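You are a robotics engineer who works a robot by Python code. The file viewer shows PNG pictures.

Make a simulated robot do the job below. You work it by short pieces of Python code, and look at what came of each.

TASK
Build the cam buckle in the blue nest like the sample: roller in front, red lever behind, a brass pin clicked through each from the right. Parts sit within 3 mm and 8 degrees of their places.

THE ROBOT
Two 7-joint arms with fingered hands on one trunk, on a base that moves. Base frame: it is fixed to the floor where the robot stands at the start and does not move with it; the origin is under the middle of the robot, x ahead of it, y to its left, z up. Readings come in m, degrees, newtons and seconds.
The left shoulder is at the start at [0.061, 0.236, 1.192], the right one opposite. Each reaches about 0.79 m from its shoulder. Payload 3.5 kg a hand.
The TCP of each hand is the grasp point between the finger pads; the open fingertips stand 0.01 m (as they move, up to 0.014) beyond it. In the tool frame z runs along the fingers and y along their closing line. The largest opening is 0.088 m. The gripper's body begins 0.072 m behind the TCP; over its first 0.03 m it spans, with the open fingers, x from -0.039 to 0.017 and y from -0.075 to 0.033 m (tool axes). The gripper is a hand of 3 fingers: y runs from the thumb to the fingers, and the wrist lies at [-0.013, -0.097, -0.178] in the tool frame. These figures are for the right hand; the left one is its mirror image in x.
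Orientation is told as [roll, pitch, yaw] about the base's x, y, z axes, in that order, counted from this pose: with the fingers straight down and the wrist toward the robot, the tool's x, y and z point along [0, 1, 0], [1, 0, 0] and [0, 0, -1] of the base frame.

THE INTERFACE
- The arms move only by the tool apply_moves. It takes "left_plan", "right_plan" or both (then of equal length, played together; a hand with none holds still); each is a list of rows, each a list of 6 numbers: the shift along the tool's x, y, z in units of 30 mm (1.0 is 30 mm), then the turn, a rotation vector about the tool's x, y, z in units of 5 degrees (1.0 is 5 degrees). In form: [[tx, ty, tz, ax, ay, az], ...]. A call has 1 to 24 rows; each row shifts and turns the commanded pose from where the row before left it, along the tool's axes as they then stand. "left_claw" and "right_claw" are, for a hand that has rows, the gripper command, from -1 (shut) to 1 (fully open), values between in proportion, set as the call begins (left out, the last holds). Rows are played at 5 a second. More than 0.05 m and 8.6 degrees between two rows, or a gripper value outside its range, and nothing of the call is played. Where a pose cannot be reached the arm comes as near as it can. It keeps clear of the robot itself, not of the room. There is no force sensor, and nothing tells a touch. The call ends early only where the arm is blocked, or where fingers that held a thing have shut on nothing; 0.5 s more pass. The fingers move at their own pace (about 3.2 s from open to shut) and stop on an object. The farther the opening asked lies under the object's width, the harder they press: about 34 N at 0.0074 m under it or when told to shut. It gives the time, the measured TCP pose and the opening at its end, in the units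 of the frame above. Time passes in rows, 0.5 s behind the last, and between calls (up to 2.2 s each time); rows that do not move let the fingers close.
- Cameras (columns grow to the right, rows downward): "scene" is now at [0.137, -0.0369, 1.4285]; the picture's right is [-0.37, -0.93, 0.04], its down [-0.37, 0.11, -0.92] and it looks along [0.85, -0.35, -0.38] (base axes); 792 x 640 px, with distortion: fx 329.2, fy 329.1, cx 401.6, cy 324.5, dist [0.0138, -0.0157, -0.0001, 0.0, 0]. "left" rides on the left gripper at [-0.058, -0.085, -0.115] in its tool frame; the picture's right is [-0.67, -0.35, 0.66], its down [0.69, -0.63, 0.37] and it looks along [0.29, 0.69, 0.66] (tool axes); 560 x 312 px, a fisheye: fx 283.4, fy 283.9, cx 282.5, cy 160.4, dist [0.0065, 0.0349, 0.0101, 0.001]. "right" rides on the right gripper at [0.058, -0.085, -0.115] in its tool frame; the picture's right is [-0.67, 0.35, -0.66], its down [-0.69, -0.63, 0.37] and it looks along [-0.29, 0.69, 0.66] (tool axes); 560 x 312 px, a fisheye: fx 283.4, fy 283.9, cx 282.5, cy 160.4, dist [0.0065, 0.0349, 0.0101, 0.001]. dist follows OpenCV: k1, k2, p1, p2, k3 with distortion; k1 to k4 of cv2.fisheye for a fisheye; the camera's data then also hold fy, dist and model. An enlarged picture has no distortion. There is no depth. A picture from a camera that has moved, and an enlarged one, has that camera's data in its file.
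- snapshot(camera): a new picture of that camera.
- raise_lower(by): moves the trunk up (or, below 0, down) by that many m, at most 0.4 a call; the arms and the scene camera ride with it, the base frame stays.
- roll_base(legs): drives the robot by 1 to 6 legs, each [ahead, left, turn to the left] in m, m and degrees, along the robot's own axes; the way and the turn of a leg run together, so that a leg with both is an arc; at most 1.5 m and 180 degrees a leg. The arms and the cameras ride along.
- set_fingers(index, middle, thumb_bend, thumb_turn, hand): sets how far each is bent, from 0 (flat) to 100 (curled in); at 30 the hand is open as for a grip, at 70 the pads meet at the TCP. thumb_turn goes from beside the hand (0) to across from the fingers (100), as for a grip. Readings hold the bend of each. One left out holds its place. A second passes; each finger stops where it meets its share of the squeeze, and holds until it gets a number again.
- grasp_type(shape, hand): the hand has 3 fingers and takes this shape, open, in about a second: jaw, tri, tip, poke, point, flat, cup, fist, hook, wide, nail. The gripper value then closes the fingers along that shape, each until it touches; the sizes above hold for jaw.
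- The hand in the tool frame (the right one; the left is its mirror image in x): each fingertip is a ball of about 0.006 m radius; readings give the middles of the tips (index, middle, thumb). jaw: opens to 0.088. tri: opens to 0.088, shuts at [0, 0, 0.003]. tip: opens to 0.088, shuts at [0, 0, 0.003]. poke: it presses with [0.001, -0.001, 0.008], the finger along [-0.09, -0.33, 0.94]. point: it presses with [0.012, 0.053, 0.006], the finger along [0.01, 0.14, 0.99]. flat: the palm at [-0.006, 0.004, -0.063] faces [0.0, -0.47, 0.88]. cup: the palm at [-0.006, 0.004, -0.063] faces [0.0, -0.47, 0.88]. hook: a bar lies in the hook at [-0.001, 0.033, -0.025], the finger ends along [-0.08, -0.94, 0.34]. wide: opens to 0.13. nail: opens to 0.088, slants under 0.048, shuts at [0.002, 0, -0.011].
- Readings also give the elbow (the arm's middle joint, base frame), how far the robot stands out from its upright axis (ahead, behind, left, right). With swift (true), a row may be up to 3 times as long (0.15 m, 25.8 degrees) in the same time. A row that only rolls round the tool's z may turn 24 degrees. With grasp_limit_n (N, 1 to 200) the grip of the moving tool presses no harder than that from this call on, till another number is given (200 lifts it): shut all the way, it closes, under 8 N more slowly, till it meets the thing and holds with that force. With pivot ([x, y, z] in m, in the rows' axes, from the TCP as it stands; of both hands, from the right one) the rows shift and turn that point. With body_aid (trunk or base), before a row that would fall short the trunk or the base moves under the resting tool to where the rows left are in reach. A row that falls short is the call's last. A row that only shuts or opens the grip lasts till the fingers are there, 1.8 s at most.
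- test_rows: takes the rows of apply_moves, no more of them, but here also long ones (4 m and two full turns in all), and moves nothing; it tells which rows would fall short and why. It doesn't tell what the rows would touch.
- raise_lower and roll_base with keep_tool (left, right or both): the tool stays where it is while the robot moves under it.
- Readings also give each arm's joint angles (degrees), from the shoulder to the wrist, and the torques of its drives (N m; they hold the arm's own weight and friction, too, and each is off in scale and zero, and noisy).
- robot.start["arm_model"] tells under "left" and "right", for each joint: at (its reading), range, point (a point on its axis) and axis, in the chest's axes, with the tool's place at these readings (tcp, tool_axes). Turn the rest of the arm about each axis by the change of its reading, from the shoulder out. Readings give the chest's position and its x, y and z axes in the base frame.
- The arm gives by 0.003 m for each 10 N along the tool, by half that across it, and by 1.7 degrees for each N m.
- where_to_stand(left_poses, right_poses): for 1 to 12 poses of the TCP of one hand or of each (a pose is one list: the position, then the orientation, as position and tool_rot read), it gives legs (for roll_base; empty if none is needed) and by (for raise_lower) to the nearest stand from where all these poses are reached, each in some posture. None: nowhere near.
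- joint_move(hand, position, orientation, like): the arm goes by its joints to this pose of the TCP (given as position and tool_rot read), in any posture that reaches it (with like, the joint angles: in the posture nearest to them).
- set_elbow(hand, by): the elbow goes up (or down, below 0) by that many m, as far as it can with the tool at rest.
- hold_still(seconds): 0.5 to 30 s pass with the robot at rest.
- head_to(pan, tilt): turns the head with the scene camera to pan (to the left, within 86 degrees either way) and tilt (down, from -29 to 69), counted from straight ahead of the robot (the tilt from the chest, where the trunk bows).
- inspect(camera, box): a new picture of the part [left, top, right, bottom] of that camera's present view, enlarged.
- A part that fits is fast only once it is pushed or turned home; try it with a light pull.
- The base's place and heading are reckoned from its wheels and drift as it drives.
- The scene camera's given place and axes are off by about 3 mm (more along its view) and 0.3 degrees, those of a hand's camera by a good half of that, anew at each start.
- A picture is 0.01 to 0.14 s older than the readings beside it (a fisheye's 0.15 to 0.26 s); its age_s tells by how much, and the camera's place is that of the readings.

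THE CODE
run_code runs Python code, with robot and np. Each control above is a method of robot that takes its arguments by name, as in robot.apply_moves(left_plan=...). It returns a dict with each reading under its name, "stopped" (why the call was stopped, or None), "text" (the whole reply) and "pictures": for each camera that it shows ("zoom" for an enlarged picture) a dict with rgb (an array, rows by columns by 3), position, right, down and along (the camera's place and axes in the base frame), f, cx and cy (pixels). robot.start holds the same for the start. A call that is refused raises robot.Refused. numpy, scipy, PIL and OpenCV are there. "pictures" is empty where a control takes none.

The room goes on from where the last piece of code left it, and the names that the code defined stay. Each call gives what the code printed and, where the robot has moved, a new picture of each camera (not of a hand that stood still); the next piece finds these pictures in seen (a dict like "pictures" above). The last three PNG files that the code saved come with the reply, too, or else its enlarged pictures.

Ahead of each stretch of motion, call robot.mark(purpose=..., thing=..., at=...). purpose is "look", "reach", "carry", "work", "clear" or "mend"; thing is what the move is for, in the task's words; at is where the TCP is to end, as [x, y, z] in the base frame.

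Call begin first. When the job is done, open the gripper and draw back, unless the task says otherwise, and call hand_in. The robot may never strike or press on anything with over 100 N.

Request:
begin()

```text
The code runs in /workdir/runs/start0.
time_s: 0.0
left_position: [0.5549, 0.0804, 1.1437]
left_tool_rot: [0.1, 0.1, 0.0]
left_finger_gap: 0.088
left_shape: jaw
left_bend: [30.0, 30.0, 30.0, 97.0]
left_fingertips: [[-0.0051, 0.049, 0.0021], [0.0093, 0.0506, 0.0033], [0.0001, -0.0504, 0.001]]
left_joint angles: [73.8, -14.7, 16.6, 95.2, 45.7, -161.3, 71.1]
left_joint torques: [12.26, 1.18, -2.65, 3.88, 0.27, -0.19, -0.07]
left_elbow: [0.3067, 0.1042, 1.0743]
right_position: [0.4029, -0.3899, 1.0935]
right_tool_rot: [0.2, 0.1, 0.0]
right_finger_gap: 0.0878
right_shape: jaw
right_bend: [30.0, 30.0, 30.0, 97.0]
right_fingertips: [[0.0047, 0.0487, 0.002], [-0.0086, 0.0504, 0.0022], [-0.0001, -0.0502, 0.0006]]
right_joint angles: [-14.1, 97.1, 34.2, 124.3, -119.7, 79.7, -165.0]
right_joint torques: [4.94, 8.91, 5.74, -0.88, -0.19, -0.1, 0.02]
right_elbow: [0.0559, -0.5386, 1.2303]
trunk travel left (down, up): [-0.259, 0.195]
robot x, y, heading: [0.0004, -0.0013, 0.0]
stands out: [0.619, 0.262, 0.317, 0.61]
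chest position: [0.0042, -0.0026, 1.1834]
chest axes: [[0.9945, 0.0002, -0.1046], [0.0, 1.0, 0.0018], [0.1046, -0.0018, 0.9945]]
head pan, tilt: [-21.6, 16.9]
at 0 s; pictures: scene, right, left
```

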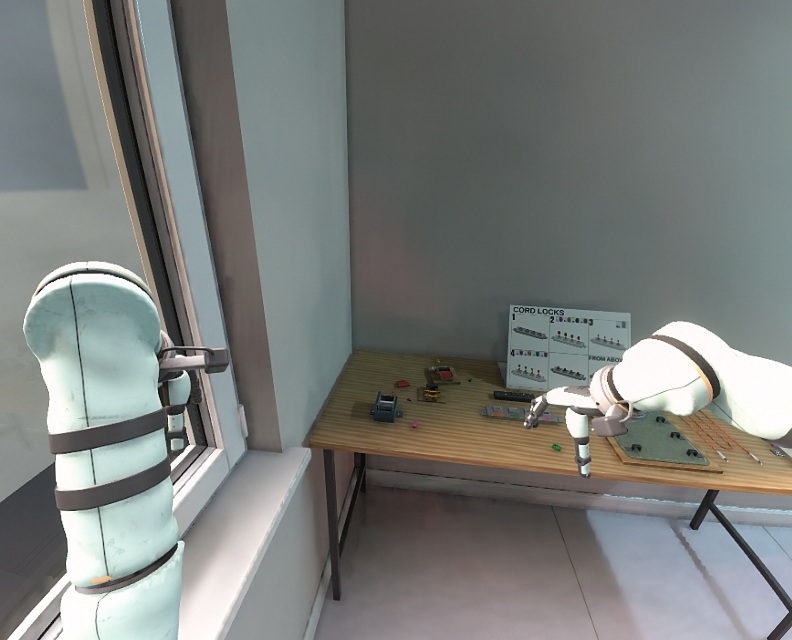

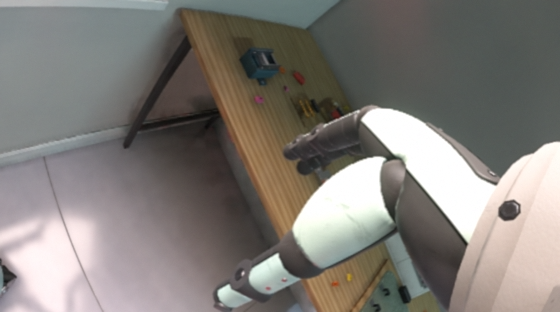

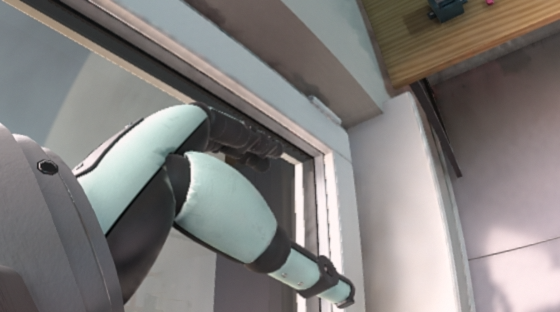

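```python
print(robot.start.keys())
print(robot.start['arm_model'])
for k,v in robot.start['pictures'].items():
    print(k,{a:b for a,b in v.items() if a!='rgb'})
r=robot.inspect(camera='scene',box=[350,340,482,447])
print({a:b for a,b in r['pictures']['zoom'].items() if a!='rgb'}, r['pictures']['zoom']['rgb'].shape)
r=robot.inspect(camera='scene',box=[470,290,660,450])
r=robot.inspect(camera='scene',box=[290,290,792,640])
```

```text
dict_keys(['stopped', 'text', 'time_s', 'left_position', 'left_tool_rot', 'left_finger_gap', 'left_shape', 'left_bend', 'left_fingertips', 'left_joint angles', 'left_joint torques', 'left_elbow', 'right_position', 'right_tool_rot', 'right_finger_gap', 'right_shape', 'right_bend', 'right_fingertips', 'right_joint angles', 'right_joint torques', 'right_elbow', 'trunk travel left (down, up)', 'robot x, y, heading', 'stands out', 'chest position', 'chest axes', 'head pan, tilt', 'pictures', 'arm_model'])
{'left': {'at': [73.82, -14.68, 16.62, 95.18, 45.66, -161.32, 71.08], 'range': [[-66.0, 170.0], [-23.0, 147.0], [-147.0, 147.0], [2.0, 144.0], [-164.0, 164.0], [-164.0, 164.0], [-172.0, 172.0]], 'point': [[0.0371, 0.1751, 0.0007], [0.0562, 0.2383, 0.0143], [0.1299, 0.199, -0.0199], [0.3139, 0.1065, -0.0736], [0.369, 0.0951, 0.0041], [0.434, 0.0977, 0.1873], [0.4716, 0.0976, 0.1471]], 'axis': [[0.0005, -0.9559, -0.2938], [0.2763, -0.2822, 0.9187], [-0.8165, 0.4353, 0.3793], [-0.4068, -0.8999, 0.1572], [-0.3344, -0.0134, -0.9423], [-0.94, -0.2813, -0.1932], [-0.6828, 0.0016, 0.7306]], 'slides': [False, False, False, False, False, False, False], 'tcp': [0.5491, 0.0847, 0.0207], 'tool_axes': [[-0.0001, 1.0, -0.0023], [0.9944, 0.0004, 0.1056], [0.1056, -0.0023, -0.9944]]}, 'right': {'at': [-14.07, 97.15, 34.22, 124.34, -119.73, 79.67, -165.02], 'range':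 [[-66.0, 170.0], [-23.0, 147.0], [-147.0, 147.0], [2.0, 144.0], [-164.0, 164.0], [-164.0, 164.0], [-172.0, 172.0]], 'point': [[0.037, -0.1709, 0.0013], [0.0321, -0.2381, 0.002], [0.0283, -0.3276, 0.0138], [0.0463, -0.5362, 0.0516], [0.1334, -0.5081, 0.0803], [0.2883, -0.3985, 0.1225], [0.3259, -0.3986, 0.0823]], 'axis': [[-0.0009, -0.9548, 0.2972], [-0.9705, 0.0725, 0.2299], [-0.0429, -0.9904, 0.1311], [-0.3496, 0.1378, 0.9267], [0.7969, 0.5638, 0.2168], [0.1783, 0.8352, -0.5202], [0.6828, -0.002, -0.7306]], 'slides': [False, False, False, False, False, False, False], 'tcp': [0.4034, -0.3863, -0.0442], 'tool_axes': [[0.0004, 1.0, -0.0024], [0.9944, -0.0001, 0.1057], [0.1057, -0.0024, -0.9944]]}}
scene {'position': array([ 0.137 , -0.0369,  1.4285]), 'right': array([-0.3661, -0.9298,  0.0368]), 'down': array([-0.3682,  0.1084, -0.9234]), 'along': array([ 0.8546, -0.3516, -0.382 ]), 'f': 329.2, 'cx': 401.6, 'cy': 324.5, 'fy': 329.1, 'dist': array([ 0.0138, -0.0157, -0.0001,  0.    ,  0.    ]), 'model': 'radial', 'age_s': 0.03}
right {'position': array([ 0.318 , -0.3321,  1.209 ]), 'right': array([ 0.3486, -0.6709,  0.6545]), 'down': array([-0.6298, -0.6848, -0.3666]), 'along': array([ 0.6942, -0.2844, -0.6612]), 'f': 283.4, 'cx': 282.5, 'cy': 160.4, 'fy': 283.9, 'dist': array([0.0065, 0.0349, 0.0101, 0.001 ]), 'model': 'fisheye', 'age_s': 0.211}
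left {'position': array([0.4713, 0.0231, 1.2607]), 'right': array([-0.3486, -0.6686, -0.6569]), 'down': array([-0.6299,  0.6861, -0.3641]), 'along': array([ 0.6941,  0.2869, -0.6603]), 'f': 283.4, 'cx': 282.5, 'cy': 160.4, 'fy': 283.9, 'dist': array([0.0065, 0.0349, 0.0101, 0.001 ]), 'model': 'fisheye', 'age_s': 0.239}
{'position': array([ 0.137 , -0.0369,  1.4285]), 'right': array([-0.3661, -0.9298,  0.0368]), 'down': array([-0.3682,  0.1084, -0.9234]), 'along': array([ 0.8546, -0.3516, -0.382 ]), 'f': 1967.5, 'cx': 309.9, 'cy': -92.6, 'age_s': 0.03} (639, 792, 3)
at 0 s; pictures: 002_zoom.png, 003_zoom.png, 004_zoom.png
```

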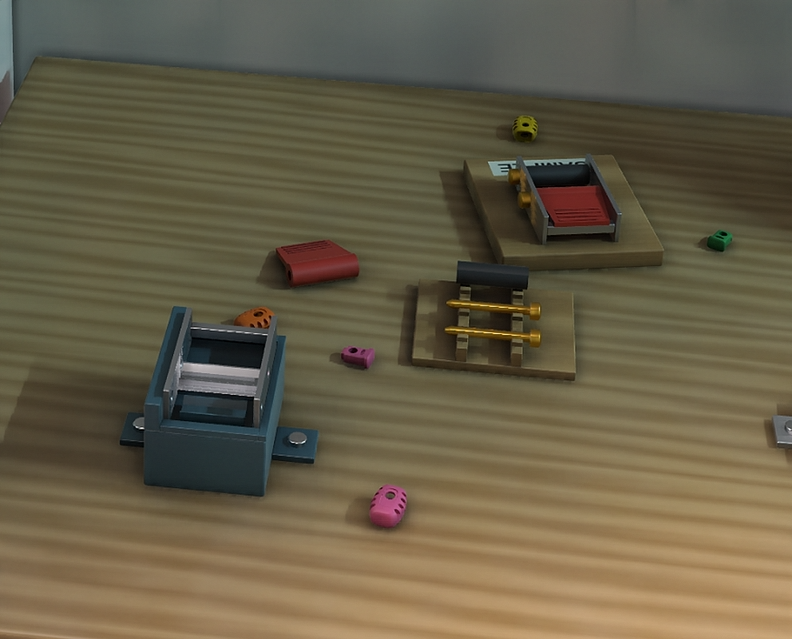

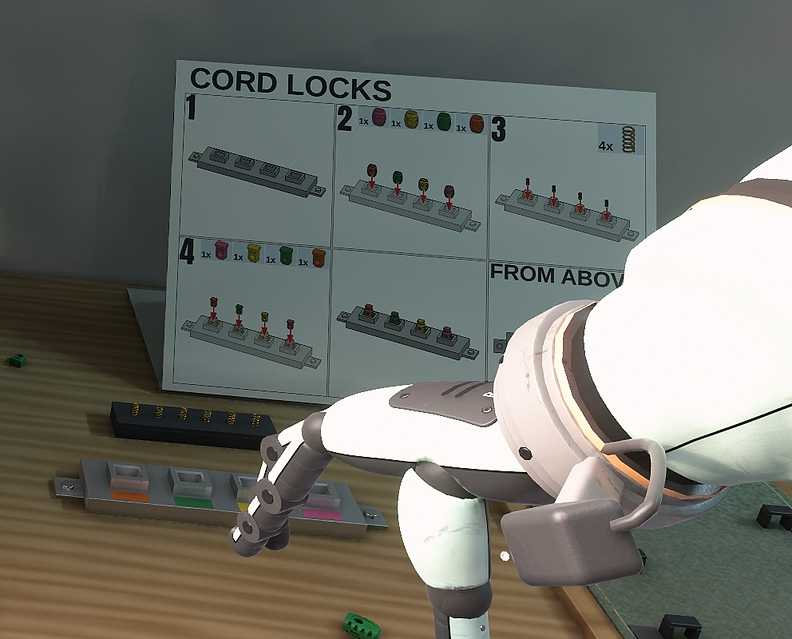

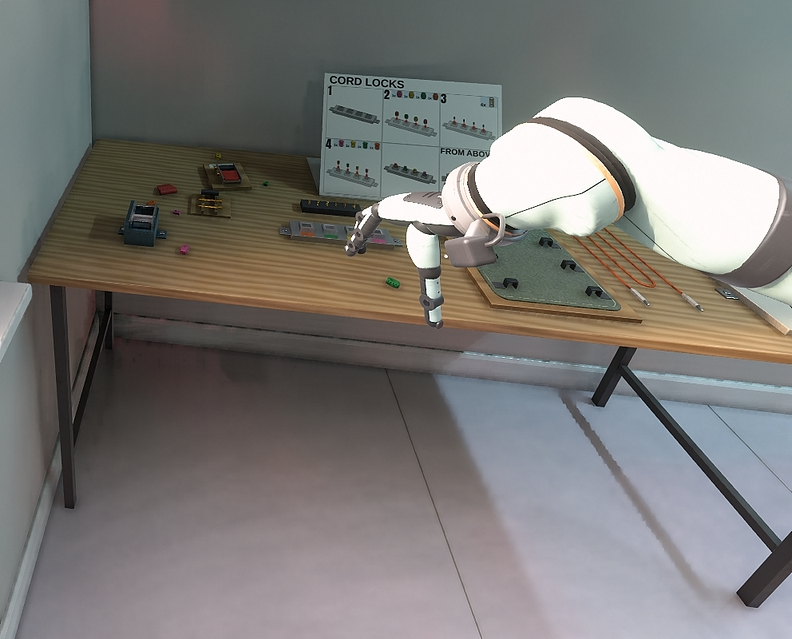

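```python
lib = r'''
import numpy as np, cv2
from scipy.spatial.transform import Rotation as Rot
from PIL import Image, ImageDraw
np.set_printoptions(precision=4, suppress=True, linewidth=160)
def camR(p):
    M=np.array([p['right'],p['down'],p['along']],float).T
    U,S,Vt=np.linalg.svd(M); return U@Vt
def ray(p,u,v):
    f=p['f']; fy=p.get('fy',f)
    K=np.array([[f,0,p['cx']],[0,fy,p['cy']],[0,0,1.]])
    pt=np.array([[[u,v]]],float)
    m=p.get('model')
    if m=='fisheye':
        x=(u-p['cx'])/f; y=(v-p['cy'])/fy; td=np.hypot(x,y); t=td; k=p['dist']
        for i in range(30):
            t=td/(1+k[0]*t**2+k[1]*t**4+k[2]*t**6+k[3]*t**8)
        d=np.array([x/td*np.sin(t),y/td*np.sin(t),np.cos(t)]) if td>1e-9 else np.array([0,0,1.])
    elif m=='radial':
        x,y=cv2.undistortPoints(pt,K,np.array(p['dist'],float))[0,0]; d=np.array([x,y,1.])
    else:
        d=np.array([(u-p['cx'])/f,(v-p['cy'])/fy,1.])
    d=camR(p)@d
    return np.array(p['position'],float), d/np.linalg.norm(d)
def proj(p,X):
    X=np.atleast_2d(np.array(X,float))
    c=(X-np.array(p['position']))@camR(p)
    f=p['f']; fy=p.get('fy',f); m=p.get('model')
    if m=='fisheye':
        r=np.hypot(c[:,0],c[:,1]); t=np.arctan2(r,c[:,2]); k=p['dist']
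        td=t*(1+k[0]*t**2+k[1]*t**4+k[2]*t**6+k[3]*t**8)
        x=c[:,0]/r*td; y=c[:,1]/r*td
    else:
        x=c[:,0]/c[:,2]; y=c[:,1]/c[:,2]
        if m=='radial':
            k=p['dist']; r2=x*x+y*y; s=1+k[0]*r2+k[1]*r2*r2+k[4]*r2**3
            x,y=x*s+2*k[2]*x*y+k[3]*(r2+2*x*x), y*s+k[2]*(r2+2*y*y)+2*k[3]*x*y
    return np.stack([x*f+p['cx'],y*fy+p['cy']],1)
def onz(p,u,v,z):
    o,d=ray(p,u,v); return o+d*(z-o[2])/d[2]
def onplane(p,u,v,P,n):
    o,d=ray(p,u,v); return o+d*np.dot(np.array(P)-o,n)/np.dot(d,n)
def tri(*obs):
    A=np.zeros((3,3)); b=np.zeros(3); rs=[ray(*o) for o in obs]
    for o,d in rs:
        M=np.eye(3)-np.outer(d,d); A+=M; b+=M@o
    X=np.linalg.solve(A,b)
    return X,[float(np.linalg.norm(np.cross(X-o,d))) for o,d in rs]
R0=np.array([[0,1,0],[1,0,0],[0,0,-1.]]).T
def rpy2R(rpy): return Rot.from_euler('xyz',rpy,degrees=True).as_matrix()@R0
def R2rpy(R): return Rot.from_matrix(R@R0.T).as_euler('xyz',degrees=True)
def save(img,name): Image.fromarray(np.asarray(img).astype(np.uint8)).save(name)
'''
open('lib.py','w').write(lib); exec(lib)
def zoom(cam,box):
    return robot.inspect(camera=cam,box=[int(b) for b in box])['pictures']['zoom']
S0=robot.start['pictures']
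zs0=zoom('scene',[350,340,482,447])
zr0=zoom('right',[220,35,360,125])
zl0=zoom('left',[360,0,560,112])
```

```text
at 0 s; pictures: 005_zoom.png, 006_zoom.png, 007_zoom.png
```

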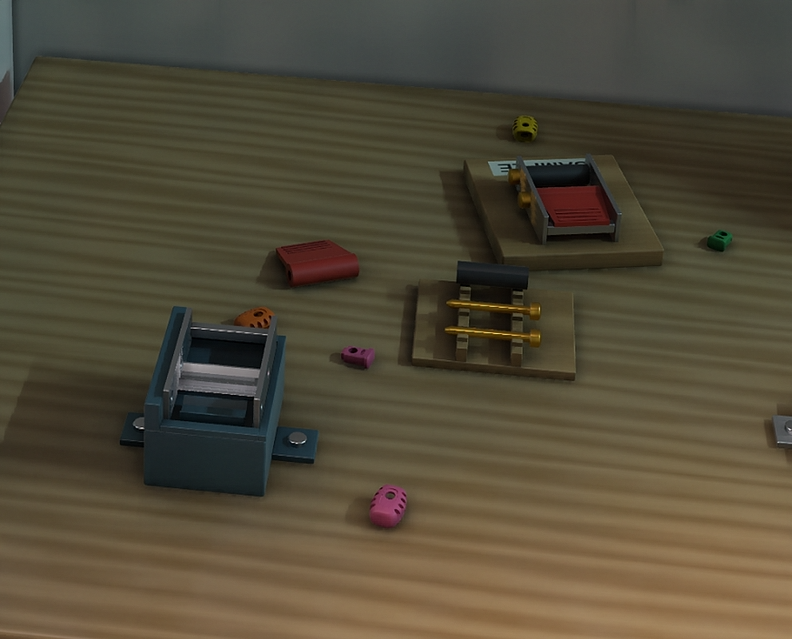

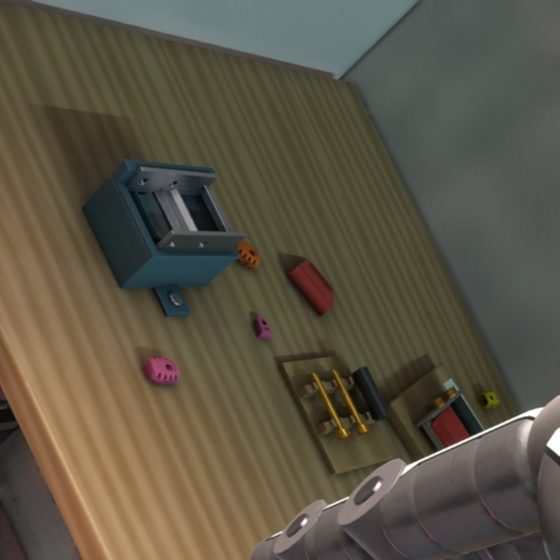

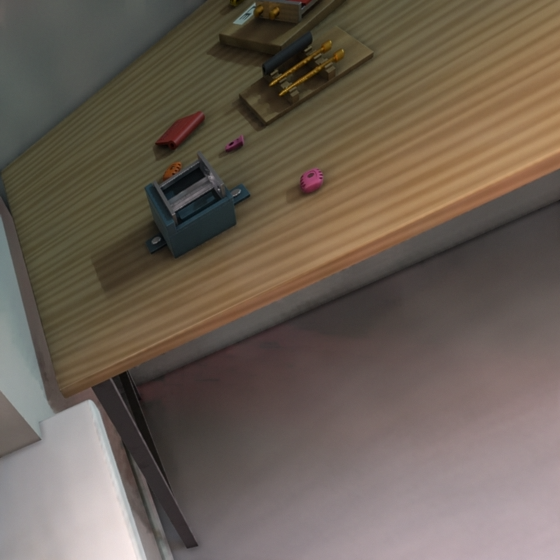

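```python
print('pink',tri((zs0,388,506),(zr0,162,370),(zl0,312,181)))
print('small pink',tri((zs0,358,356),(zr0,262,327),(zl0,235,144)))
print('bolt R',tri((zs0,297,438),(zr0,176,298),(zl0,237,192)))
print('nest FL bottom',tri((zs0,146,483),(zr0,83,208),(zl0,174,257)))
print('nest FR bottom',tri((zs0,265,494),(zr0,121,288),(zl0,236,224)))
print('pin head',tri((zs0,535,338),(zr0,342,433),(zl0,339,55)))
print('rack FL bottom',tri((zs0,412,365),(zr0,279,364),(zl0,265,126)))
zt=tri((zs0,146,483),(zr0,83,208),(zl0,174,257))[0][2]
s=S0['scene']
for n,(u,v) in dict(tFL=(306,443),tBL=(355,349),tF2=(790,488)).items(): print(n,onz(s,u,v,zt))
print('tFL',tri((s,306,443),(zl0,63,392)))
print('leg foot',tri((s,336,599),(zl0,192,546)), onz(s,336,599,0))
print('sill corner',tri((s,309,449),(zl0,95,402)))
for n,(u,v) in dict(wall1=(305,640),wall2=(326,585),leg2=(694,529),bw1=(380,505),bw2=(690,517)).items(): print(n,onz(s,u,v,0))
```

```text
pink (array([ 0.8493, -0.3846,  0.7858]), [0.003416089734371396, 0.0015400475104121979, 0.0019081561583830712])
small pink (array([ 0.9706, -0.4195,  0.7853]), [0.0035159233295959653, 0.0010349950014258682, 0.0024844923567521504])
bolt R (array([ 0.9097, -0.3602,  0.7889]), [0.0035074915554832503, 0.0012728310242123826, 0.00224095367603145])
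nest FL bottom (array([ 0.9128, -0.279 ,  0.7802]), [0.004355659956486069, 0.0008025198079162886, 0.003706452145848056])
nest FR bottom (array([ 0.8829, -0.3316,  0.781 ]), [0.003240853252083923, 0.0011404820230618568, 0.002181449525105838])
pin head (array([ 0.9365, -0.5103,  0.7992]), [0.0031410574933246134, 0.0007917638279873144, 0.0023936219042634903])
rack FL bottom (array([ 0.959 , -0.4467,  0.7818]), [0.00421371066948698, 0.0018243282788985688, 0.0023997146341658824])
tFL [ 0.8783 -0.0756  0.7802]
tBL [ 1.3868 -0.3383  0.7802]
tF2 [ 0.3181 -1.1766  0.7802]
tFL (array([ 0.8726, -0.0791,  0.7902]), [0.005459178768623827, 0.005459178768623931])
leg foot (array([ 0.9214, -0.137 , -0.032 ]), [0.00410378853152168, 0.004103788531521619]) [ 0.9025 -0.131   0.    ]
sill corner (array([ 0.7916, -0.0792,  0.8389]), [0.003398194528532373, 0.003398194528532379])
wall1 [ 0.816  -0.0079  0.    ]
wall2 [ 0.9631 -0.1043  0.    ]
leg2 [ 0.5954 -1.7556  0.    ]
bw1 [ 1.2244 -0.4086  0.    ]
bw2 [ 0.6432 -1.8078  0.    ]
at 0 s; pictures: none, as the robot has not moved
```

```python
z1=zoom('scene',[366,386,410,426])
z2=zoom('scene',[415,360,465,406])
z3=zoom('right',[232,42,288,90])
```

```text
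at 0 s; pictures: 008_zoom.png, 009_zoom.png, 010_zoom.png
```

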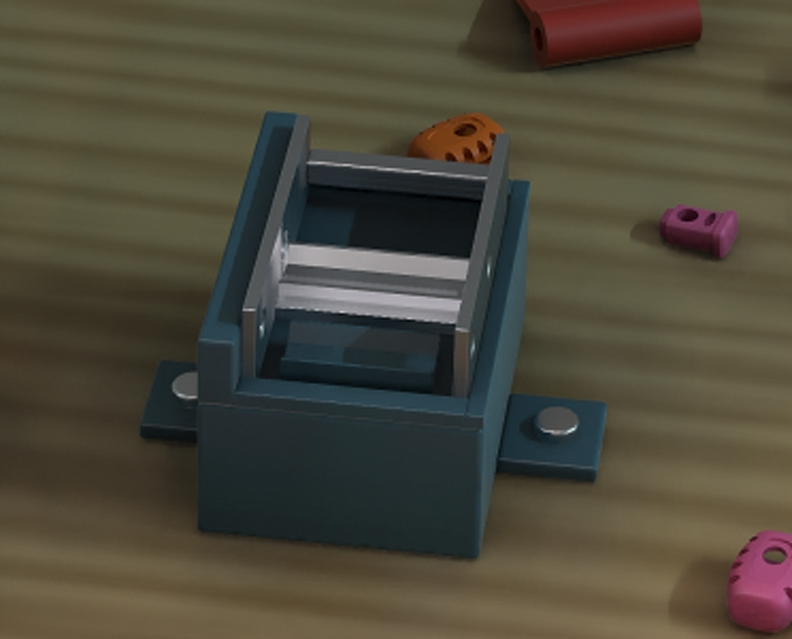

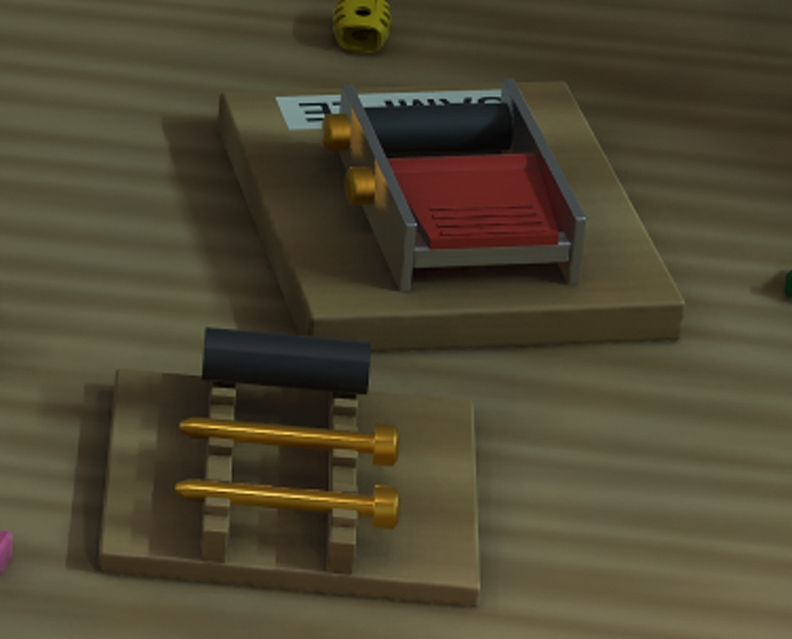

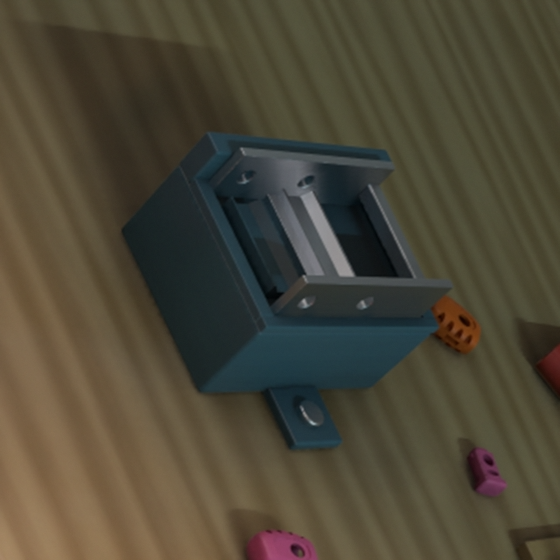

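```python
zf1=zoom('right',[265,105,365,195])
zf2=zoom('scene',[515,380,625,485])
zf3=zoom('right',[200,230,300,312])
```

```text
at 0 s; pictures: 011_zoom.png, 012_zoom.png, 013_zoom.png
```

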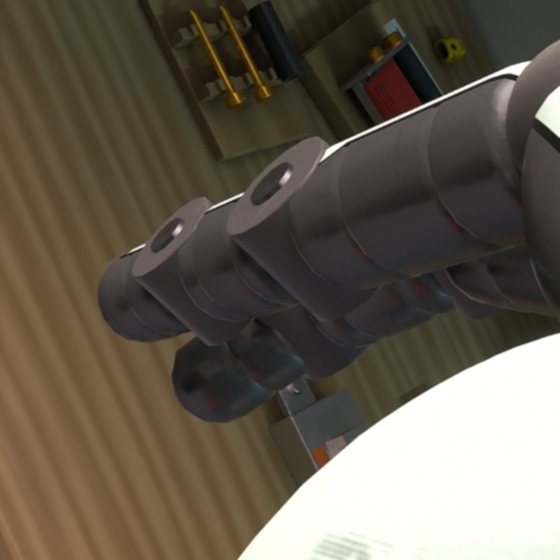

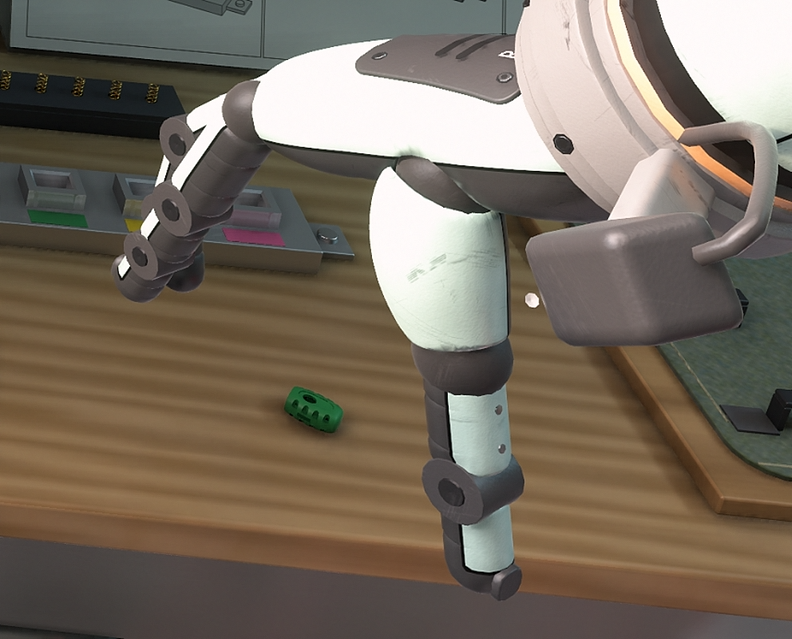

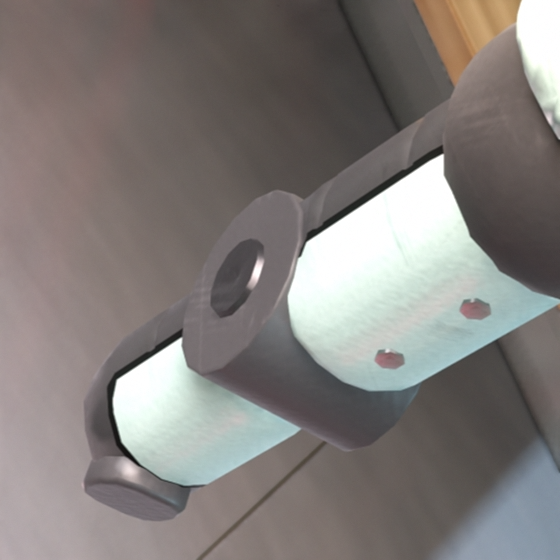

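```python
th=np.radians(-27); Fv=np.array([np.cos(th),np.sin(th),0]); Lv=np.array([-np.sin(th),np.cos(th),0])
def fl(X): X=np.array(X); return np.array([X@Fv,X@Lv,X[2]])
def unfl(f,l,z): return f*Fv+l*Lv+np.array([0,0,z])
zt=0.781
for n,(u,v,z) in dict(nestFL=(146,483,0),nestFR=(265,494,0),levL=(289,276,.007),levR=(357,267,.007),levTL=(276,248,0.003),levTR=(330,240,0.003),rolL=(458,271,0.025),rolR=(529,277,0.025),p1t=(446,303,.02),p1h=(541,311,.02),p2t=(444,330,.02),p2h=(541,338,.02),rackFL=(412,365,0),rackFR=(575,379,0),samp=(570,205,0.025)).items():
    print(n,fl(onz(zs0,u,v,zt+z)))
print('frame top corners')
for n,a,b in [('FL',(250,308),(242,150)),('FR',(463,330),(304,278)),('BR',(503,136),(450,284)),('BL',(303,117),(392,163)),('holeFR',(472,348),(305,302)),('holeBR',(490,268),(364,303))]:
    X,e=tri((z1,*a),(z3,*b)); print(n,fl(X),e)
# wall / window
for n,(u,v) in dict(sill1=(309,449),sill2=(212,639),sill3=(248,452),sill4=(185,515),reveal=(283,452)).items(): print(n,fl(onz(s,u,v,0.835)))
AM=robot.start['arm_model']
def fk(side,q):
    m=AM[side]; R=np.eye(3); t=np.zeros(3); pts=[]; axs=[]
    for i in range(7):
        p=np.array(m['point'][i]); a=np.array(m['axis'][i]); a=a/np.linalg.norm(a)
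        pts.append(R@p+t); axs.append(R@a)
        Ri=Rot.from_rotvec(a*np.radians(q[i]-m['at'][i])).as_matrix()
        t=t+R@(p-Ri@p); R=R@Ri
    return R@np.array(m['tcp'])+t, R@np.array(m['tool_axes']).T, np.array(pts), np.array(axs)
for side in ['left','right']:
    p,R,pts,_=fk(side,AM[side]['at']); C=np.array(robot.start['chest axes']).T; c=np.array(robot.start['chest position'])
    print(side,C@p+c); print(np.array([fl(C@x+c) for x in pts]))
```

```text
nestFL [0.9321 0.1646 0.781 ]
nestFR [0.9322 0.1044 0.781 ]
levL [1.1183 0.1124 0.788 ]
levR [1.134  0.0736 0.788 ]
levTL [1.1535 0.1239 0.784 ]
levTR [1.1675 0.0924 0.784 ]
rolL [1.1108 0.0144 0.806 ]
rolR [ 1.1108 -0.0264  0.806 ]
p1t [1.0847 0.0201 0.801 ]
p1h [ 1.0848 -0.0333  0.801 ]
p2t [1.0582 0.0204 0.801 ]
p2h [ 1.0585 -0.033   0.801 ]
rackFL [1.0513 0.0366 0.781 ]
rackFR [ 1.0516 -0.0532  0.781 ]
samp [ 1.1948 -0.0519  0.806 ]
frame top corners
FL [0.9412 0.156  0.8344] [0.002000600943116196, 0.002000600943116051]
FR [0.94   0.1106 0.8346] [0.0020577836014782904, 0.0020577836014783377]
BR [1.0136 0.1103 0.8333] [0.0020833723836244616, 0.0020833723836243883]
BL [1.0127 0.1555 0.8346] [0.002290413309555007, 0.0022904133095551413]
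holeFR [0.9493 0.1094 0.8236] [0.0023359751144724026, 0.0023359751144726407]
holeBR [0.9767 0.1087 0.8244] [0.002239444944192763, 0.0022394449441924215]
sill1 [0.741  0.2914 0.835 ]
sill2 [0.3692 0.2975 0.835 ]
sill3 [0.7125 0.4299 0.835 ]
sill4 [0.5428 0.4634 0.835 ]
reveal [0.7234 0.3488 0.835 ]
left [0.5524 0.0822 1.1467]
[[-0.0416  0.1724  1.1805]
 [-0.0521  0.238   1.1922]
 [ 0.0278  0.2347  1.1504]
 [ 0.2278  0.2329  1.0776]
 [ 0.2891  0.2512  1.1491]
 [ 0.3627  0.2913  1.3244]
 [ 0.3923  0.3063  1.2805]]
right [ 0.4008 -0.3887  1.0966]
[[ 0.1154 -0.1359  1.1805]
 [ 0.1416 -0.198   1.1816]
 [ 0.18   -0.2789  1.1936]
 [ 0.2942 -0.4549  1.2289]
 [ 0.3613 -0.3892  1.2484]
 [ 0.4528 -0.2196  1.2744]
 [ 0.4824 -0.2046  1.2304]]
at 0 s; pictures: none, as the robot has not moved
```

```python
print('card',fl(onz(s,507,388,0.781)), fl(onz(s,590,394,0.781)))
print('wheel',onz(S0['right'],14,275,0.05),onz(S0['right'],2,262,0.1))
Lp=[list(unfl(1.111,-0.006,0.806))+[0,0,-27], list(unfl(0.949,0.134,0.826))+[0,0,-27], list(unfl(1.14,0.1,0.787))+[0,0,-5]]
Rp=[list(unfl(1.085,-0.02,0.80))+[0,0,-27], list(unfl(0.977,0.10,0.826))+[0,0,-27]]
r=robot.where_to_stand(left_poses=Lp,right_poses=Rp); print(r['text'])
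from scipy.optimize import least_squares
def ik(side,P,R,c,C,q0,elbow=None,w=0.002):
    m=AM[side]; lo,hi=np.array(m['range']).T
    Pc=C.T@(np.array(P)-c); Rc=C.T@R; q0=np.clip(np.array(q0,float),lo+.01,hi-.01)
    def res(q):
        p,Rr,pts,_=fk(side,q)
        return np.r_[(p-Pc)*1000,np.degrees(Rot.from_matrix(Rr@Rc.T).as_rotvec())*3,w*(q-q0)]
    o=least_squares(res,q0,bounds=(lo,hi))
    p,Rr,pts,_=fk(side,o.x)
    return o.x,np.linalg.norm(o.fun[:6]),np.array([C@x+c for x in pts])
C0=np.array(robot.start['chest axes']).T; c0=np.array(robot.start['chest position'])
for (f_,l_,hd,dz) in [(0.55,-0.2,0,-0.15),(0.53,-0.18,-10,-0.15),(0.5,-0.18,-12,-0.15),(0.53,-0.18,-10,-0.08)]:
    Rz=Rot.from_euler('z',hd,degrees=True).as_matrix(); C=Rz@C0; c=Rz@c0+unfl(f_,l_,dz)
    print('stand',f_,l_,hd,dz)
    for side,PP in [('left',Lp),('right',Rp)]:
        for P in PP:
            q,e,pts=ik(side,P[:3],rpy2R(P[3:]),c,C,AM[side]['at'],w=0.02)
            print(side,q.round(0),round(e,2),'elbow',fl(pts[3]))
```

```text
card [ 1.1772 -0.2741  0.781 ] [ 1.1837 -0.5625  0.781 ]
wheel [ 0.2165 -0.177   0.05  ] [ 0.2264 -0.127   0.1   ]
legs: [[0.45, -0.375, 0.0]]
by: -0.2
stand 0.55 -0.2 0 -0.15
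left [ 62. -11. -11.  67.  34. -97.  38.] 0.02 elbow [0.7505 0.0442 0.8759]
left [  40.   -7.    6.  111.   57. -138.   36.] 0.02 elbow [0.6731 0.0654 0.7944]
left [ 68.  -4.  -9.  51.  25. -88.  50.] 0.02 elbow [0.7643 0.0803 0.9056]
right [ -66.  147.   64.  115. -137.   47.  -77.] 140.28 elbow [ 0.9515 -0.4672  1.1575]
right [ -66.  147.   73.  124. -136.   46.  -70.] 218.16 elbow [ 0.9503 -0.4651  1.1616]
stand 0.53 -0.18 -10 -0.15
left [  57.   -5.   -8.   74.   34. -103.   43.] 0.01 elbow [0.7608 0.0588 0.8587]
left [  37.   -6.   12.  118.   58. -143.   41.] 0.02 elbow [0.6835 0.0693 0.7844]
left [ 61.   2.  -5.  62.  26. -96.  55.] 0.02 elbow [0.7722 0.0972 0.8785]
right [ -66.  147.   66.  116. -139.   39.  -78.] 187.42 elbow [ 0.8789 -0.5123  1.1584]
right [ -66.  147.   75.  126. -138.   40.  -71.] 256.09 elbow [ 0.878  -0.5103  1.1622]
stand 0.5 -0.18 -12 -0.15
left [ 62.  -4.  -6.  66.  33. -97.  41.] 0.02 elbow [0.7522 0.0579 0.8774]
left [  39.   -3.   13.  113.   55. -138.   39.] 0.02 elbow [0.6712 0.0786 0.7913]
left [ 66.   4.  -4.  52.  24. -89.  53.] 0.02 elbow [0.7654 0.0946 0.9034]
right [  86.   21.  -73.   69. -164.   97. -125.] 0.04 elbow [ 0.9088 -0.3079  1.0007]
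right [ -66.  147.   75.  124. -139.   38.  -72.] 270.11 elbow [ 0.8363 -0.5223  1.1621]
stand 0.53 -0.18 -10 -0.08
left [ 52.  -4. -13.  69.  29. -89.  39.] 0.02 elbow [0.7434 0.0652 0.9073]
left [  27.   -0.    5.  114.   49. -121.   31.] 0.02 elbow [0.6327 0.0898 0.8273]
left [ 58.   2.  -9.  55.  21. -82.  53.] 0.02 elbow [0.7609 0.0981 0.9321]
right [ -66.  147.   59.  118. -146.   35.  -70.] 219.72 elbow [ 0.8793 -0.5142  1.2256]
right [ -66.  147.   68.  127. -144.   36.  -65.] 283.24 elbow [ 0.8787 -0.5118  1.2293]
at 0 s; pictures: scene
```

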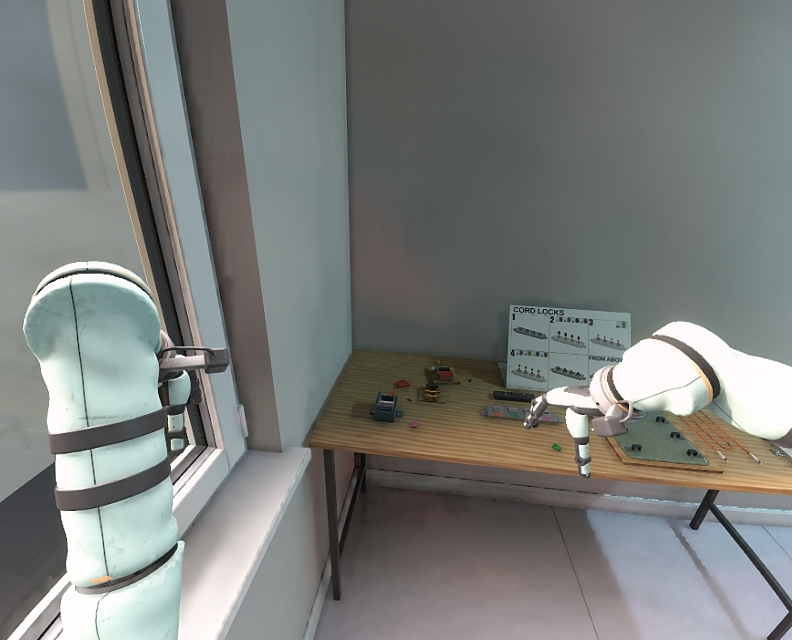

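```python
rng=np.random.default_rng(0)
def margin(side,q):
    lo,hi=np.array(AM[side]['range']).T; return np.minimum(q-lo,hi-q).min()
def sigmin(side,q):
    p,R,pts,ax=fk(side,q); J=np.vstack([np.cross(ax,p-pts).T/0.3,ax.T]); return np.linalg.svd(J)[1][-1]
f_,l_,hd,dz=0.53,-0.18,-8,-0.08
Rz=Rot.from_euler('z',hd,degrees=True).as_matrix(); C=Rz@C0; c=Rz@c0+unfl(f_,l_,dz)
lo,hi=np.array(AM['right']['range']).T
for P in Rp:
    sols=[]
    for i in range(40):
        q,e,pts=ik('right',P[:3],rpy2R(P[3:]),c,C,rng.uniform(lo,hi),w=0.005)
        if e<0.5: sols.append((q,pts))
    print(fl(P[:3]))
    for q,pts in sorted(sols,key=lambda t:(t[0][5]>0,t[1][3][2])): print(q.round(0),round(margin('right',q)),round(sigmin('right',q),3),fl(pts[3]))
```

```text
[ 1.085 -0.02   0.8  ]
[  46.  -14.   -8.   76.    4. -105.   74.] 9 0.39 [ 0.7976 -0.2277  0.8876]
[  46.  -15.   -7.   76.    3. -104.   72.] 8 0.388 [ 0.7947 -0.225   0.8879]
[ 45. -23.   4.  76.  -9. -98.  63.] 0 0.368 [ 0.7698 -0.1997  0.8946]
[ 45. -23.   4.  75.  -9. -98.  63.] 0 0.368 [ 0.7698 -0.1997  0.8946]
[ 45. -23.   4.  75.  -9. -98.  63.] 0 0.368 [ 0.7698 -0.1997  0.8946]
[  52.    3.  -30.   76.   32. -112.   95.] 26 0.388 [ 0.8593 -0.2786  0.904 ]
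[  56.    9.  -39.   76.   41. -113.  103.] 32 0.371 [ 0.883  -0.2939  0.9214]
[  70.   21.  -64.   77.   61. -104.  118.] 44 0.351 [ 0.9337 -0.3144  0.9911]
[ 76.  23. -73.  77.  67. -99. 122.] 46 0.352 [ 0.945  -0.3134  1.0209]
[  96.   24. -103.   77.   80.  -78.  129.] 43 0.327 [ 0.9522 -0.2837  1.113 ]
[ 118.    9. -140.   76.   98.  -45.  130.] 7 0.223 [ 0.8998 -0.2021  1.1924]
[ 121.    5. -147.   76.  103.  -38.  128.] 0 0.202 [ 0.8831 -0.1841  1.1983]
[  48.   -6.  -19.   76.  127.  110. -166.] 6 0.358 [ 0.8273 -0.2541  0.8905]
[  88.   25.  -91.   77. -156.   87. -104.] 8 0.355 [ 0.9545 -0.3002  1.0771]
[ 106.   19. -120.   77. -127.   64.  -84.] 27 0.286 [ 0.9367 -0.2513  1.157 ]
[ 115.   12. -135.   76. -111.   50.  -75.] 12 0.236 [ 0.9107 -0.2151  1.1859]
[ 121.    5. -147.   76.  -96.   38.  -72.] 0 0.195 [ 0.8832 -0.1842  1.1983]
[0.977 0.1   0.826]
[  56.  -23.  -24.   63.   13. -117.  101.] 0 0.301 [ 0.7814 -0.172   0.9296]
[  56.  -23.  -24.   63.   13. -117.  101.] 0 0.301 [ 0.7814 -0.172   0.9296]
[  56.  -23.  -24.   63.   13. -117.  101.] 0 0.301 [ 0.7814 -0.172   0.9296]
[  56.  -23.  -24.   63.   13. -117.  101.] 0 0.301 [ 0.7814 -0.172   0.9296]
[  56.  -23.  -24.   63.   13. -117.  101.] 0 0.301 [ 0.7814 -0.172   0.9296]
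[  56.  -23.  -24.   63.   13. -117.  101.] 0 0.301 [ 0.7814 -0.172   0.9296]
[  56.  -23.  -24.   63.   13. -117.  101.] 0 0.301 [ 0.7814 -0.172   0.9296]
[  56.  -23.  -24.   63.   13. -117.  101.] 0 0.301 [ 0.7814 -0.172   0.9296]
[  56.  -23.  -24.   63.   13. -117.  101.] 0 0.301 [ 0.7814 -0.172   0.9296]
[  82.    0.  -71.   64.   72. -113.  134.] 23 0.282 [ 0.8893 -0.1989  1.0265]
[ 103.    2. -101.   64.   94.  -89.  138.] 25 0.289 [ 0.8881 -0.1757  1.1192]
[ 106.    1. -105.   64.   96.  -85.  137.] 24 0.286 [ 0.8835 -0.171   1.1296]
[ 126.  -11. -137.   63.  125.  -55.  127.] 10 0.244 [ 0.813  -0.1235  1.1871]
[  56.  -23.  -24.   63.  115.  117. -157.] 0 0.268 [ 0.7814 -0.172   0.9296]
[  61.  -16.  -35.   63.  127.  121. -152.] 7 0.272 [ 0.8131 -0.1844  0.939 ]
[  69.   -7.  -51.   64.  147.  122. -139.] 16 0.293 [ 0.8542 -0.1965  0.9681]
[  76.   -3.  -62.   64.  164.  118. -129.] 0 0.307 [ 0.8769 -0.1999  0.9984]
[ 100.    2.  -97.   64. -144.   92.  -97.] 20 0.294 [ 0.8922 -0.1807  1.1066]
[ 107.    1. -106.   64. -132.   84.  -91.] 24 0.28 [ 0.8825 -0.17    1.1317]
[ 115.   -2. -118.   64. -115.   73.  -86.] 21 0.259 [ 0.8616 -0.1531  1.1601]
[ 118.   -5. -123.   64. -106.   68.  -84.] 18 0.248 [ 0.8493 -0.1448  1.1704]
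[ 118.   -5. -123.   64. -106.   68.  -84.] 18 0.248 [ 0.8492 -0.1447  1.1705]
[ 128.  -13. -140.   63.  -79.   53.  -83.] 7 0.224 [ 0.8048 -0.1193  1.1888]
[ 131.  -17. -147.   63.  -65.   47.  -86.] 0 0.221 [ 0.7824 -0.1085  1.19  ]
[ 131.  -17. -147.   63.  -65.   47.  -86.] 0 0.221 [ 0.7824 -0.1085  1.19  ]
[ 131.  -17. -147.   63.  -65.   47.  -86.] 0 0.221 [ 0.7824 -0.1085  1.19  ]
at 0 s; pictures: none, as the robot has not moved
```

```python
tgt=unfl(0.54,-0.16,0); v=Rot.from_euler('z',3.5,degrees=True).apply(tgt)
print(tgt,v)
robot.mark(purpose='reach',thing='roller',at=[float(x) for x in unfl(1.04,0.096,1.02)])
r=robot.roll_base(legs=[[float(v[0]),float(v[1]),-8.0]]); print(r['text'])
if not r['stopped']:
    r=robot.head_to(pan=4,tilt=45); print(r['text'])
```

```text
[ 0.4085 -0.3877  0.    ] [ 0.4314 -0.3621  0.    ]
time_s: 3.7
left_position: [0.9627, -0.4058, 1.1436]
left_tool_rot: [0.2, 0.2, -8.6]
left_finger_gap: 0.088
left_shape: jaw
left_bend: [30.0, 30.0, 30.0, 97.0]
left_fingertips: [[-0.0051, 0.049, 0.0021], [0.0093, 0.0506, 0.0033], [0.0001, -0.0504, 0.001]]
left_joint angles: [73.9, -14.7, 16.7, 95.0, 45.6, -161.4, 71.1]
left_joint torques: [12.16, 0.93, -2.33, 3.96, 0.28, -0.27, -0.07]
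left_elbow: [0.7198, -0.3443, 1.0785]
right_position: [0.7405, -0.8487, 1.0927]
right_tool_rot: [0.2, 0.1, -8.7]
right_finger_gap: 0.0877
right_shape: jaw
right_bend: [30.0, 30.0, 30.0, 97.0]
right_fingertips: [[0.0047, 0.0487, 0.002], [-0.0086, 0.0504, 0.0022], [-0.0001, -0.0502, 0.0006]]
right_joint angles: [-14.0, 97.2, 34.1, 124.2, -119.6, 79.6, -165.0]
right_joint torques: [4.41, 8.6, 5.91, -0.58, -0.26, -0.05, 0.07]
right_elbow: [0.3751, -0.9395, 1.2296]
trunk travel left (down, up): [-0.259, 0.195]
robot x, y, heading: [0.3994, -0.4022, -8.6]
stands out: [0.62, 0.255, 0.317, 0.611]
chest position: [0.4041, -0.406, 1.1823]
chest axes: [[0.9832, -0.1492, -0.1054], [0.1503, 0.9886, 0.0025], [0.1038, -0.0183, 0.9944]]
head pan, tilt: [-21.6, 16.9]
time_s: 5.0
left_position: [0.9608, -0.4055, 1.1448]
left_tool_rot: [0.1, 0.1, -8.6]
left_finger_gap: 0.088
left_shape: jaw
left_bend: [30.0, 30.0, 30.0, 97.0]
left_fingertips: [[-0.0051, 0.049, 0.0021], [0.0093, 0.0506, 0.0033], [0.0001, -0.0504, 0.001]]
left_joint angles: [73.9, -14.7, 16.7, 95.1, 45.6, -161.4, 71.1]
left_joint torques: [12.03, 1.28, -2.42, 3.8, 0.3, -0.26, -0.06]
left_elbow: [0.7179, -0.3466, 1.0785]
right_position: [0.7401, -0.8477, 1.0921]
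right_tool_rot: [0.1, 0.0, -8.7]
right_finger_gap: 0.0877
right_shape: jaw
right_bend: [30.0, 30.0, 30.0, 97.0]
right_fingertips: [[0.0047, 0.0487, 0.002], [-0.0086, 0.0504, 0.0022], [-0.0001, -0.0502, 0.0006]]
right_joint angles: [-14.0, 97.2, 34.2, 124.3, -119.6, 79.6, -165.0]
right_joint torques: [4.91, 9.2, 5.75, -0.66, -0.19, -0.03, 0.03]
right_elbow: [0.3751, -0.9395, 1.2296]
trunk travel left (down, up): [-0.259, 0.195]
robot x, y, heading: [0.3993, -0.4021, -8.6]
stands out: [0.619, 0.255, 0.317, 0.61]
chest position: [0.403, -0.4043, 1.1834]
chest axes: [[0.9832, -0.1492, -0.1047], [0.1503, 0.9886, 0.0018], [0.1032, -0.0175, 0.9945]]
head pan, tilt: [4.0, 44.9]
at 5 s; pictures: scene, right, left
```

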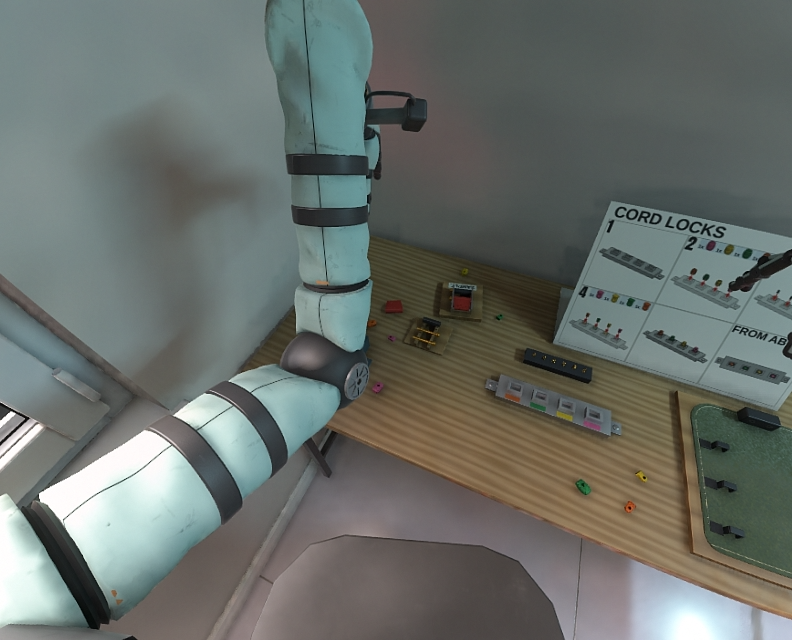

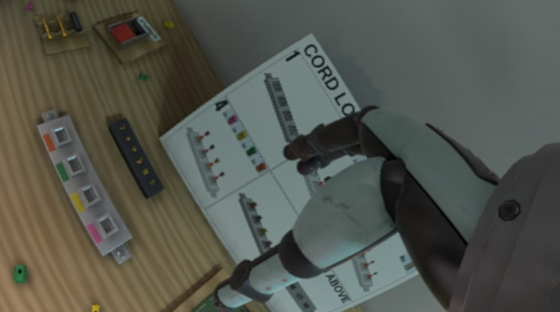

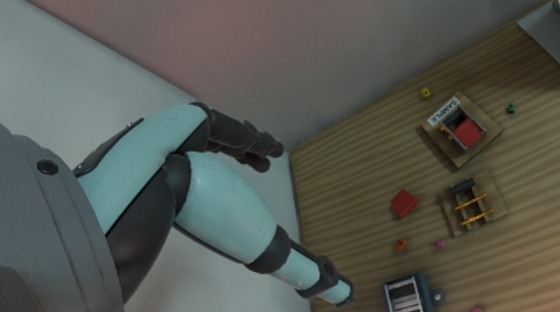

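```python
A_full=dict(seen)
A_s=zoom('scene',[365,262,497,369])
A_l=zoom('left',[375,80,535,240])
A_r=zoom('right',[20,0,180,90])
for p in (A_s,A_l,A_r): print({a:b for a,b in p.items() if a!='rgb'}, p['rgb'].shape)
```

```text
{'position': array([ 0.5258, -0.4177,  1.3857]), 'right': array([-0.0805, -0.9967, -0.0092]), 'down': array([-0.7734,  0.0683, -0.6302]), 'along': array([ 0.6287, -0.0436, -0.7764]), 'f': 1965.9, 'cx': 220.6, 'cy': 372.8, 'age_s': 0.041} (639, 792, 3)
{'position': array([ 0.87  , -0.4499,  1.2606]), 'right': array([-0.4465, -0.6081, -0.6565]), 'down': array([-0.5201,  0.7733, -0.3627]), 'along': array([ 0.7281,  0.1795, -0.6615]), 'f': 642.5, 'cx': -217.5, 'cy': 281.1, 'age_s': 0.25} (560, 560, 3)
{'position': array([ 0.6644, -0.7788,  1.209 ]), 'right': array([ 0.2443, -0.7168,  0.6532]), 'down': array([-0.7266, -0.5813, -0.3662]), 'along': array([ 0.6421, -0.3851, -0.6627]), 'f': 548.8, 'cx': 771.4, 'cy': 587.7, 'age_s': 0.221} (560, 560, 3)
at 5 s; pictures: 019_zoom.png, 020_zoom.png, 021_zoom.png
```

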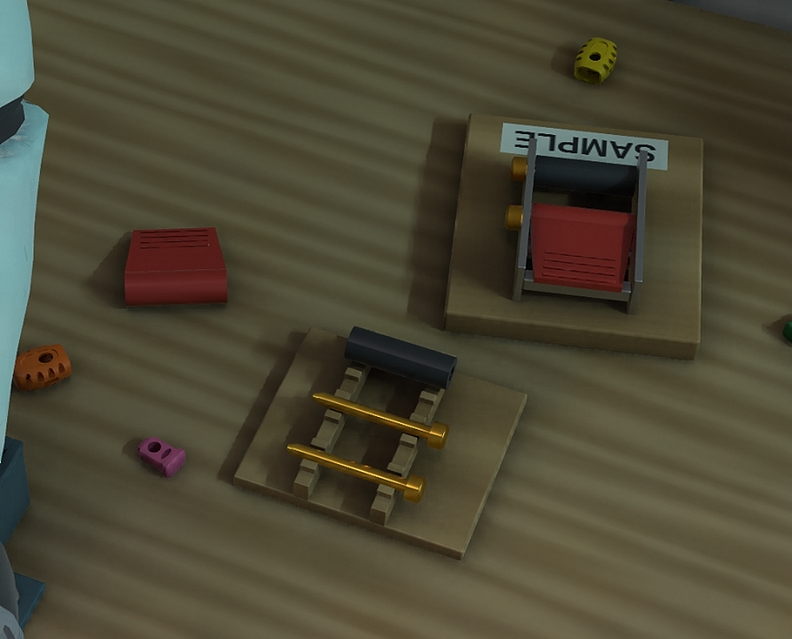

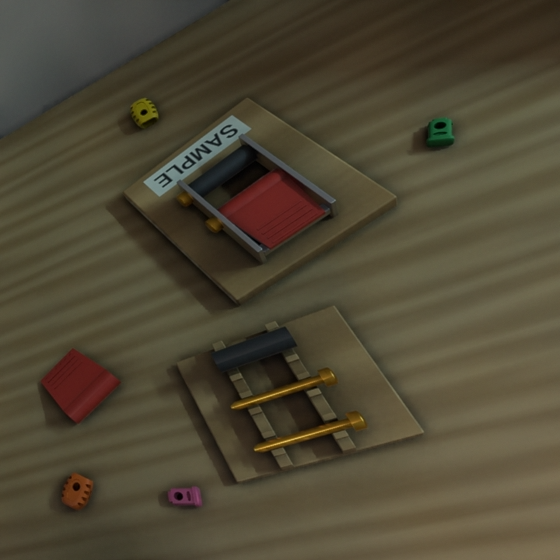

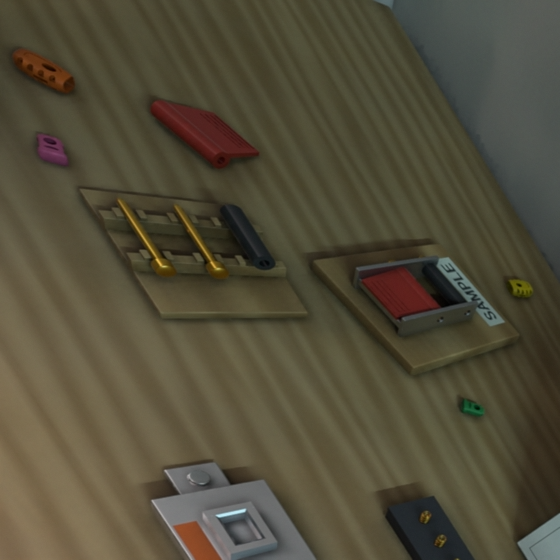

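```python
A_l_rack=zoom('left',[425,155,518,248])
A_l_lev=zoom('left',[360,160,453,253])
A_l_nest=zoom('left',[365,219,458,312])
A_l_samp=zoom('left',[412,85,505,178])
A_r_rack=zoom('right',[20,0,113,93])
robot.mark(purpose='reach',thing='roller',at=[0.961,-0.405,1.025])
r=robot.raise_lower(by=-0.12); print(r['text']); last=r
```

```text
time_s: 7.0
left_position: [0.9901, -0.41, 0.9414]
left_tool_rot: [0.1, 7.8, -8.6]
left_finger_gap: 0.088
left_shape: jaw
left_bend: [30.0, 30.0, 30.0, 97.0]
left_fingertips: [[-0.0051, 0.049, 0.0021], [0.0093, 0.0506, 0.0033], [0.0001, -0.0504, 0.001]]
left_joint angles: [75.1, -15.8, 17.5, 97.1, 46.4, -164.3, 72.3]
left_joint torques: [11.37, 0.8, -3.15, 3.79, 0.37, -0.19, -0.12]
left_elbow: [0.7429, -0.3562, 0.905]
right_position: [0.7385, -0.8491, 0.9758]
right_tool_rot: [0.1, -0.1, -8.6]
right_finger_gap: 0.0877
right_shape: jaw
right_bend: [30.0, 30.0, 30.0, 97.0]
right_fingertips: [[0.0047, 0.0487, 0.002], [-0.0086, 0.0504, 0.0022], [-0.0001, -0.0502, 0.0006]]
right_joint angles: [-19.0, 86.8, 57.5, 131.5, -123.4, 93.3, -171.9]
right_joint torques: [2.49, 8.41, 5.03, -1.1, -0.25, -0.14, 0.06]
right_elbow: [0.3872, -0.9473, 1.0603]
trunk travel left (down, up): [-0.139, 0.315]
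robot x, y, heading: [0.3994, -0.4021, -8.6]
stands out: [0.653, 0.255, 0.318, 0.61]
chest position: [0.4505, -0.4114, 1.054]
chest axes: [[0.9543, -0.1446, -0.2617], [0.1503, 0.9886, 0.0018], [0.2585, -0.0411, 0.9651]]
head pan, tilt: [4.1, 45.0]
the left hand was carried 0.03 m aside
at 7 s; pictures: scene, right, left, 024_zoom.png, 025_zoom.png, 026_zoom.png
```

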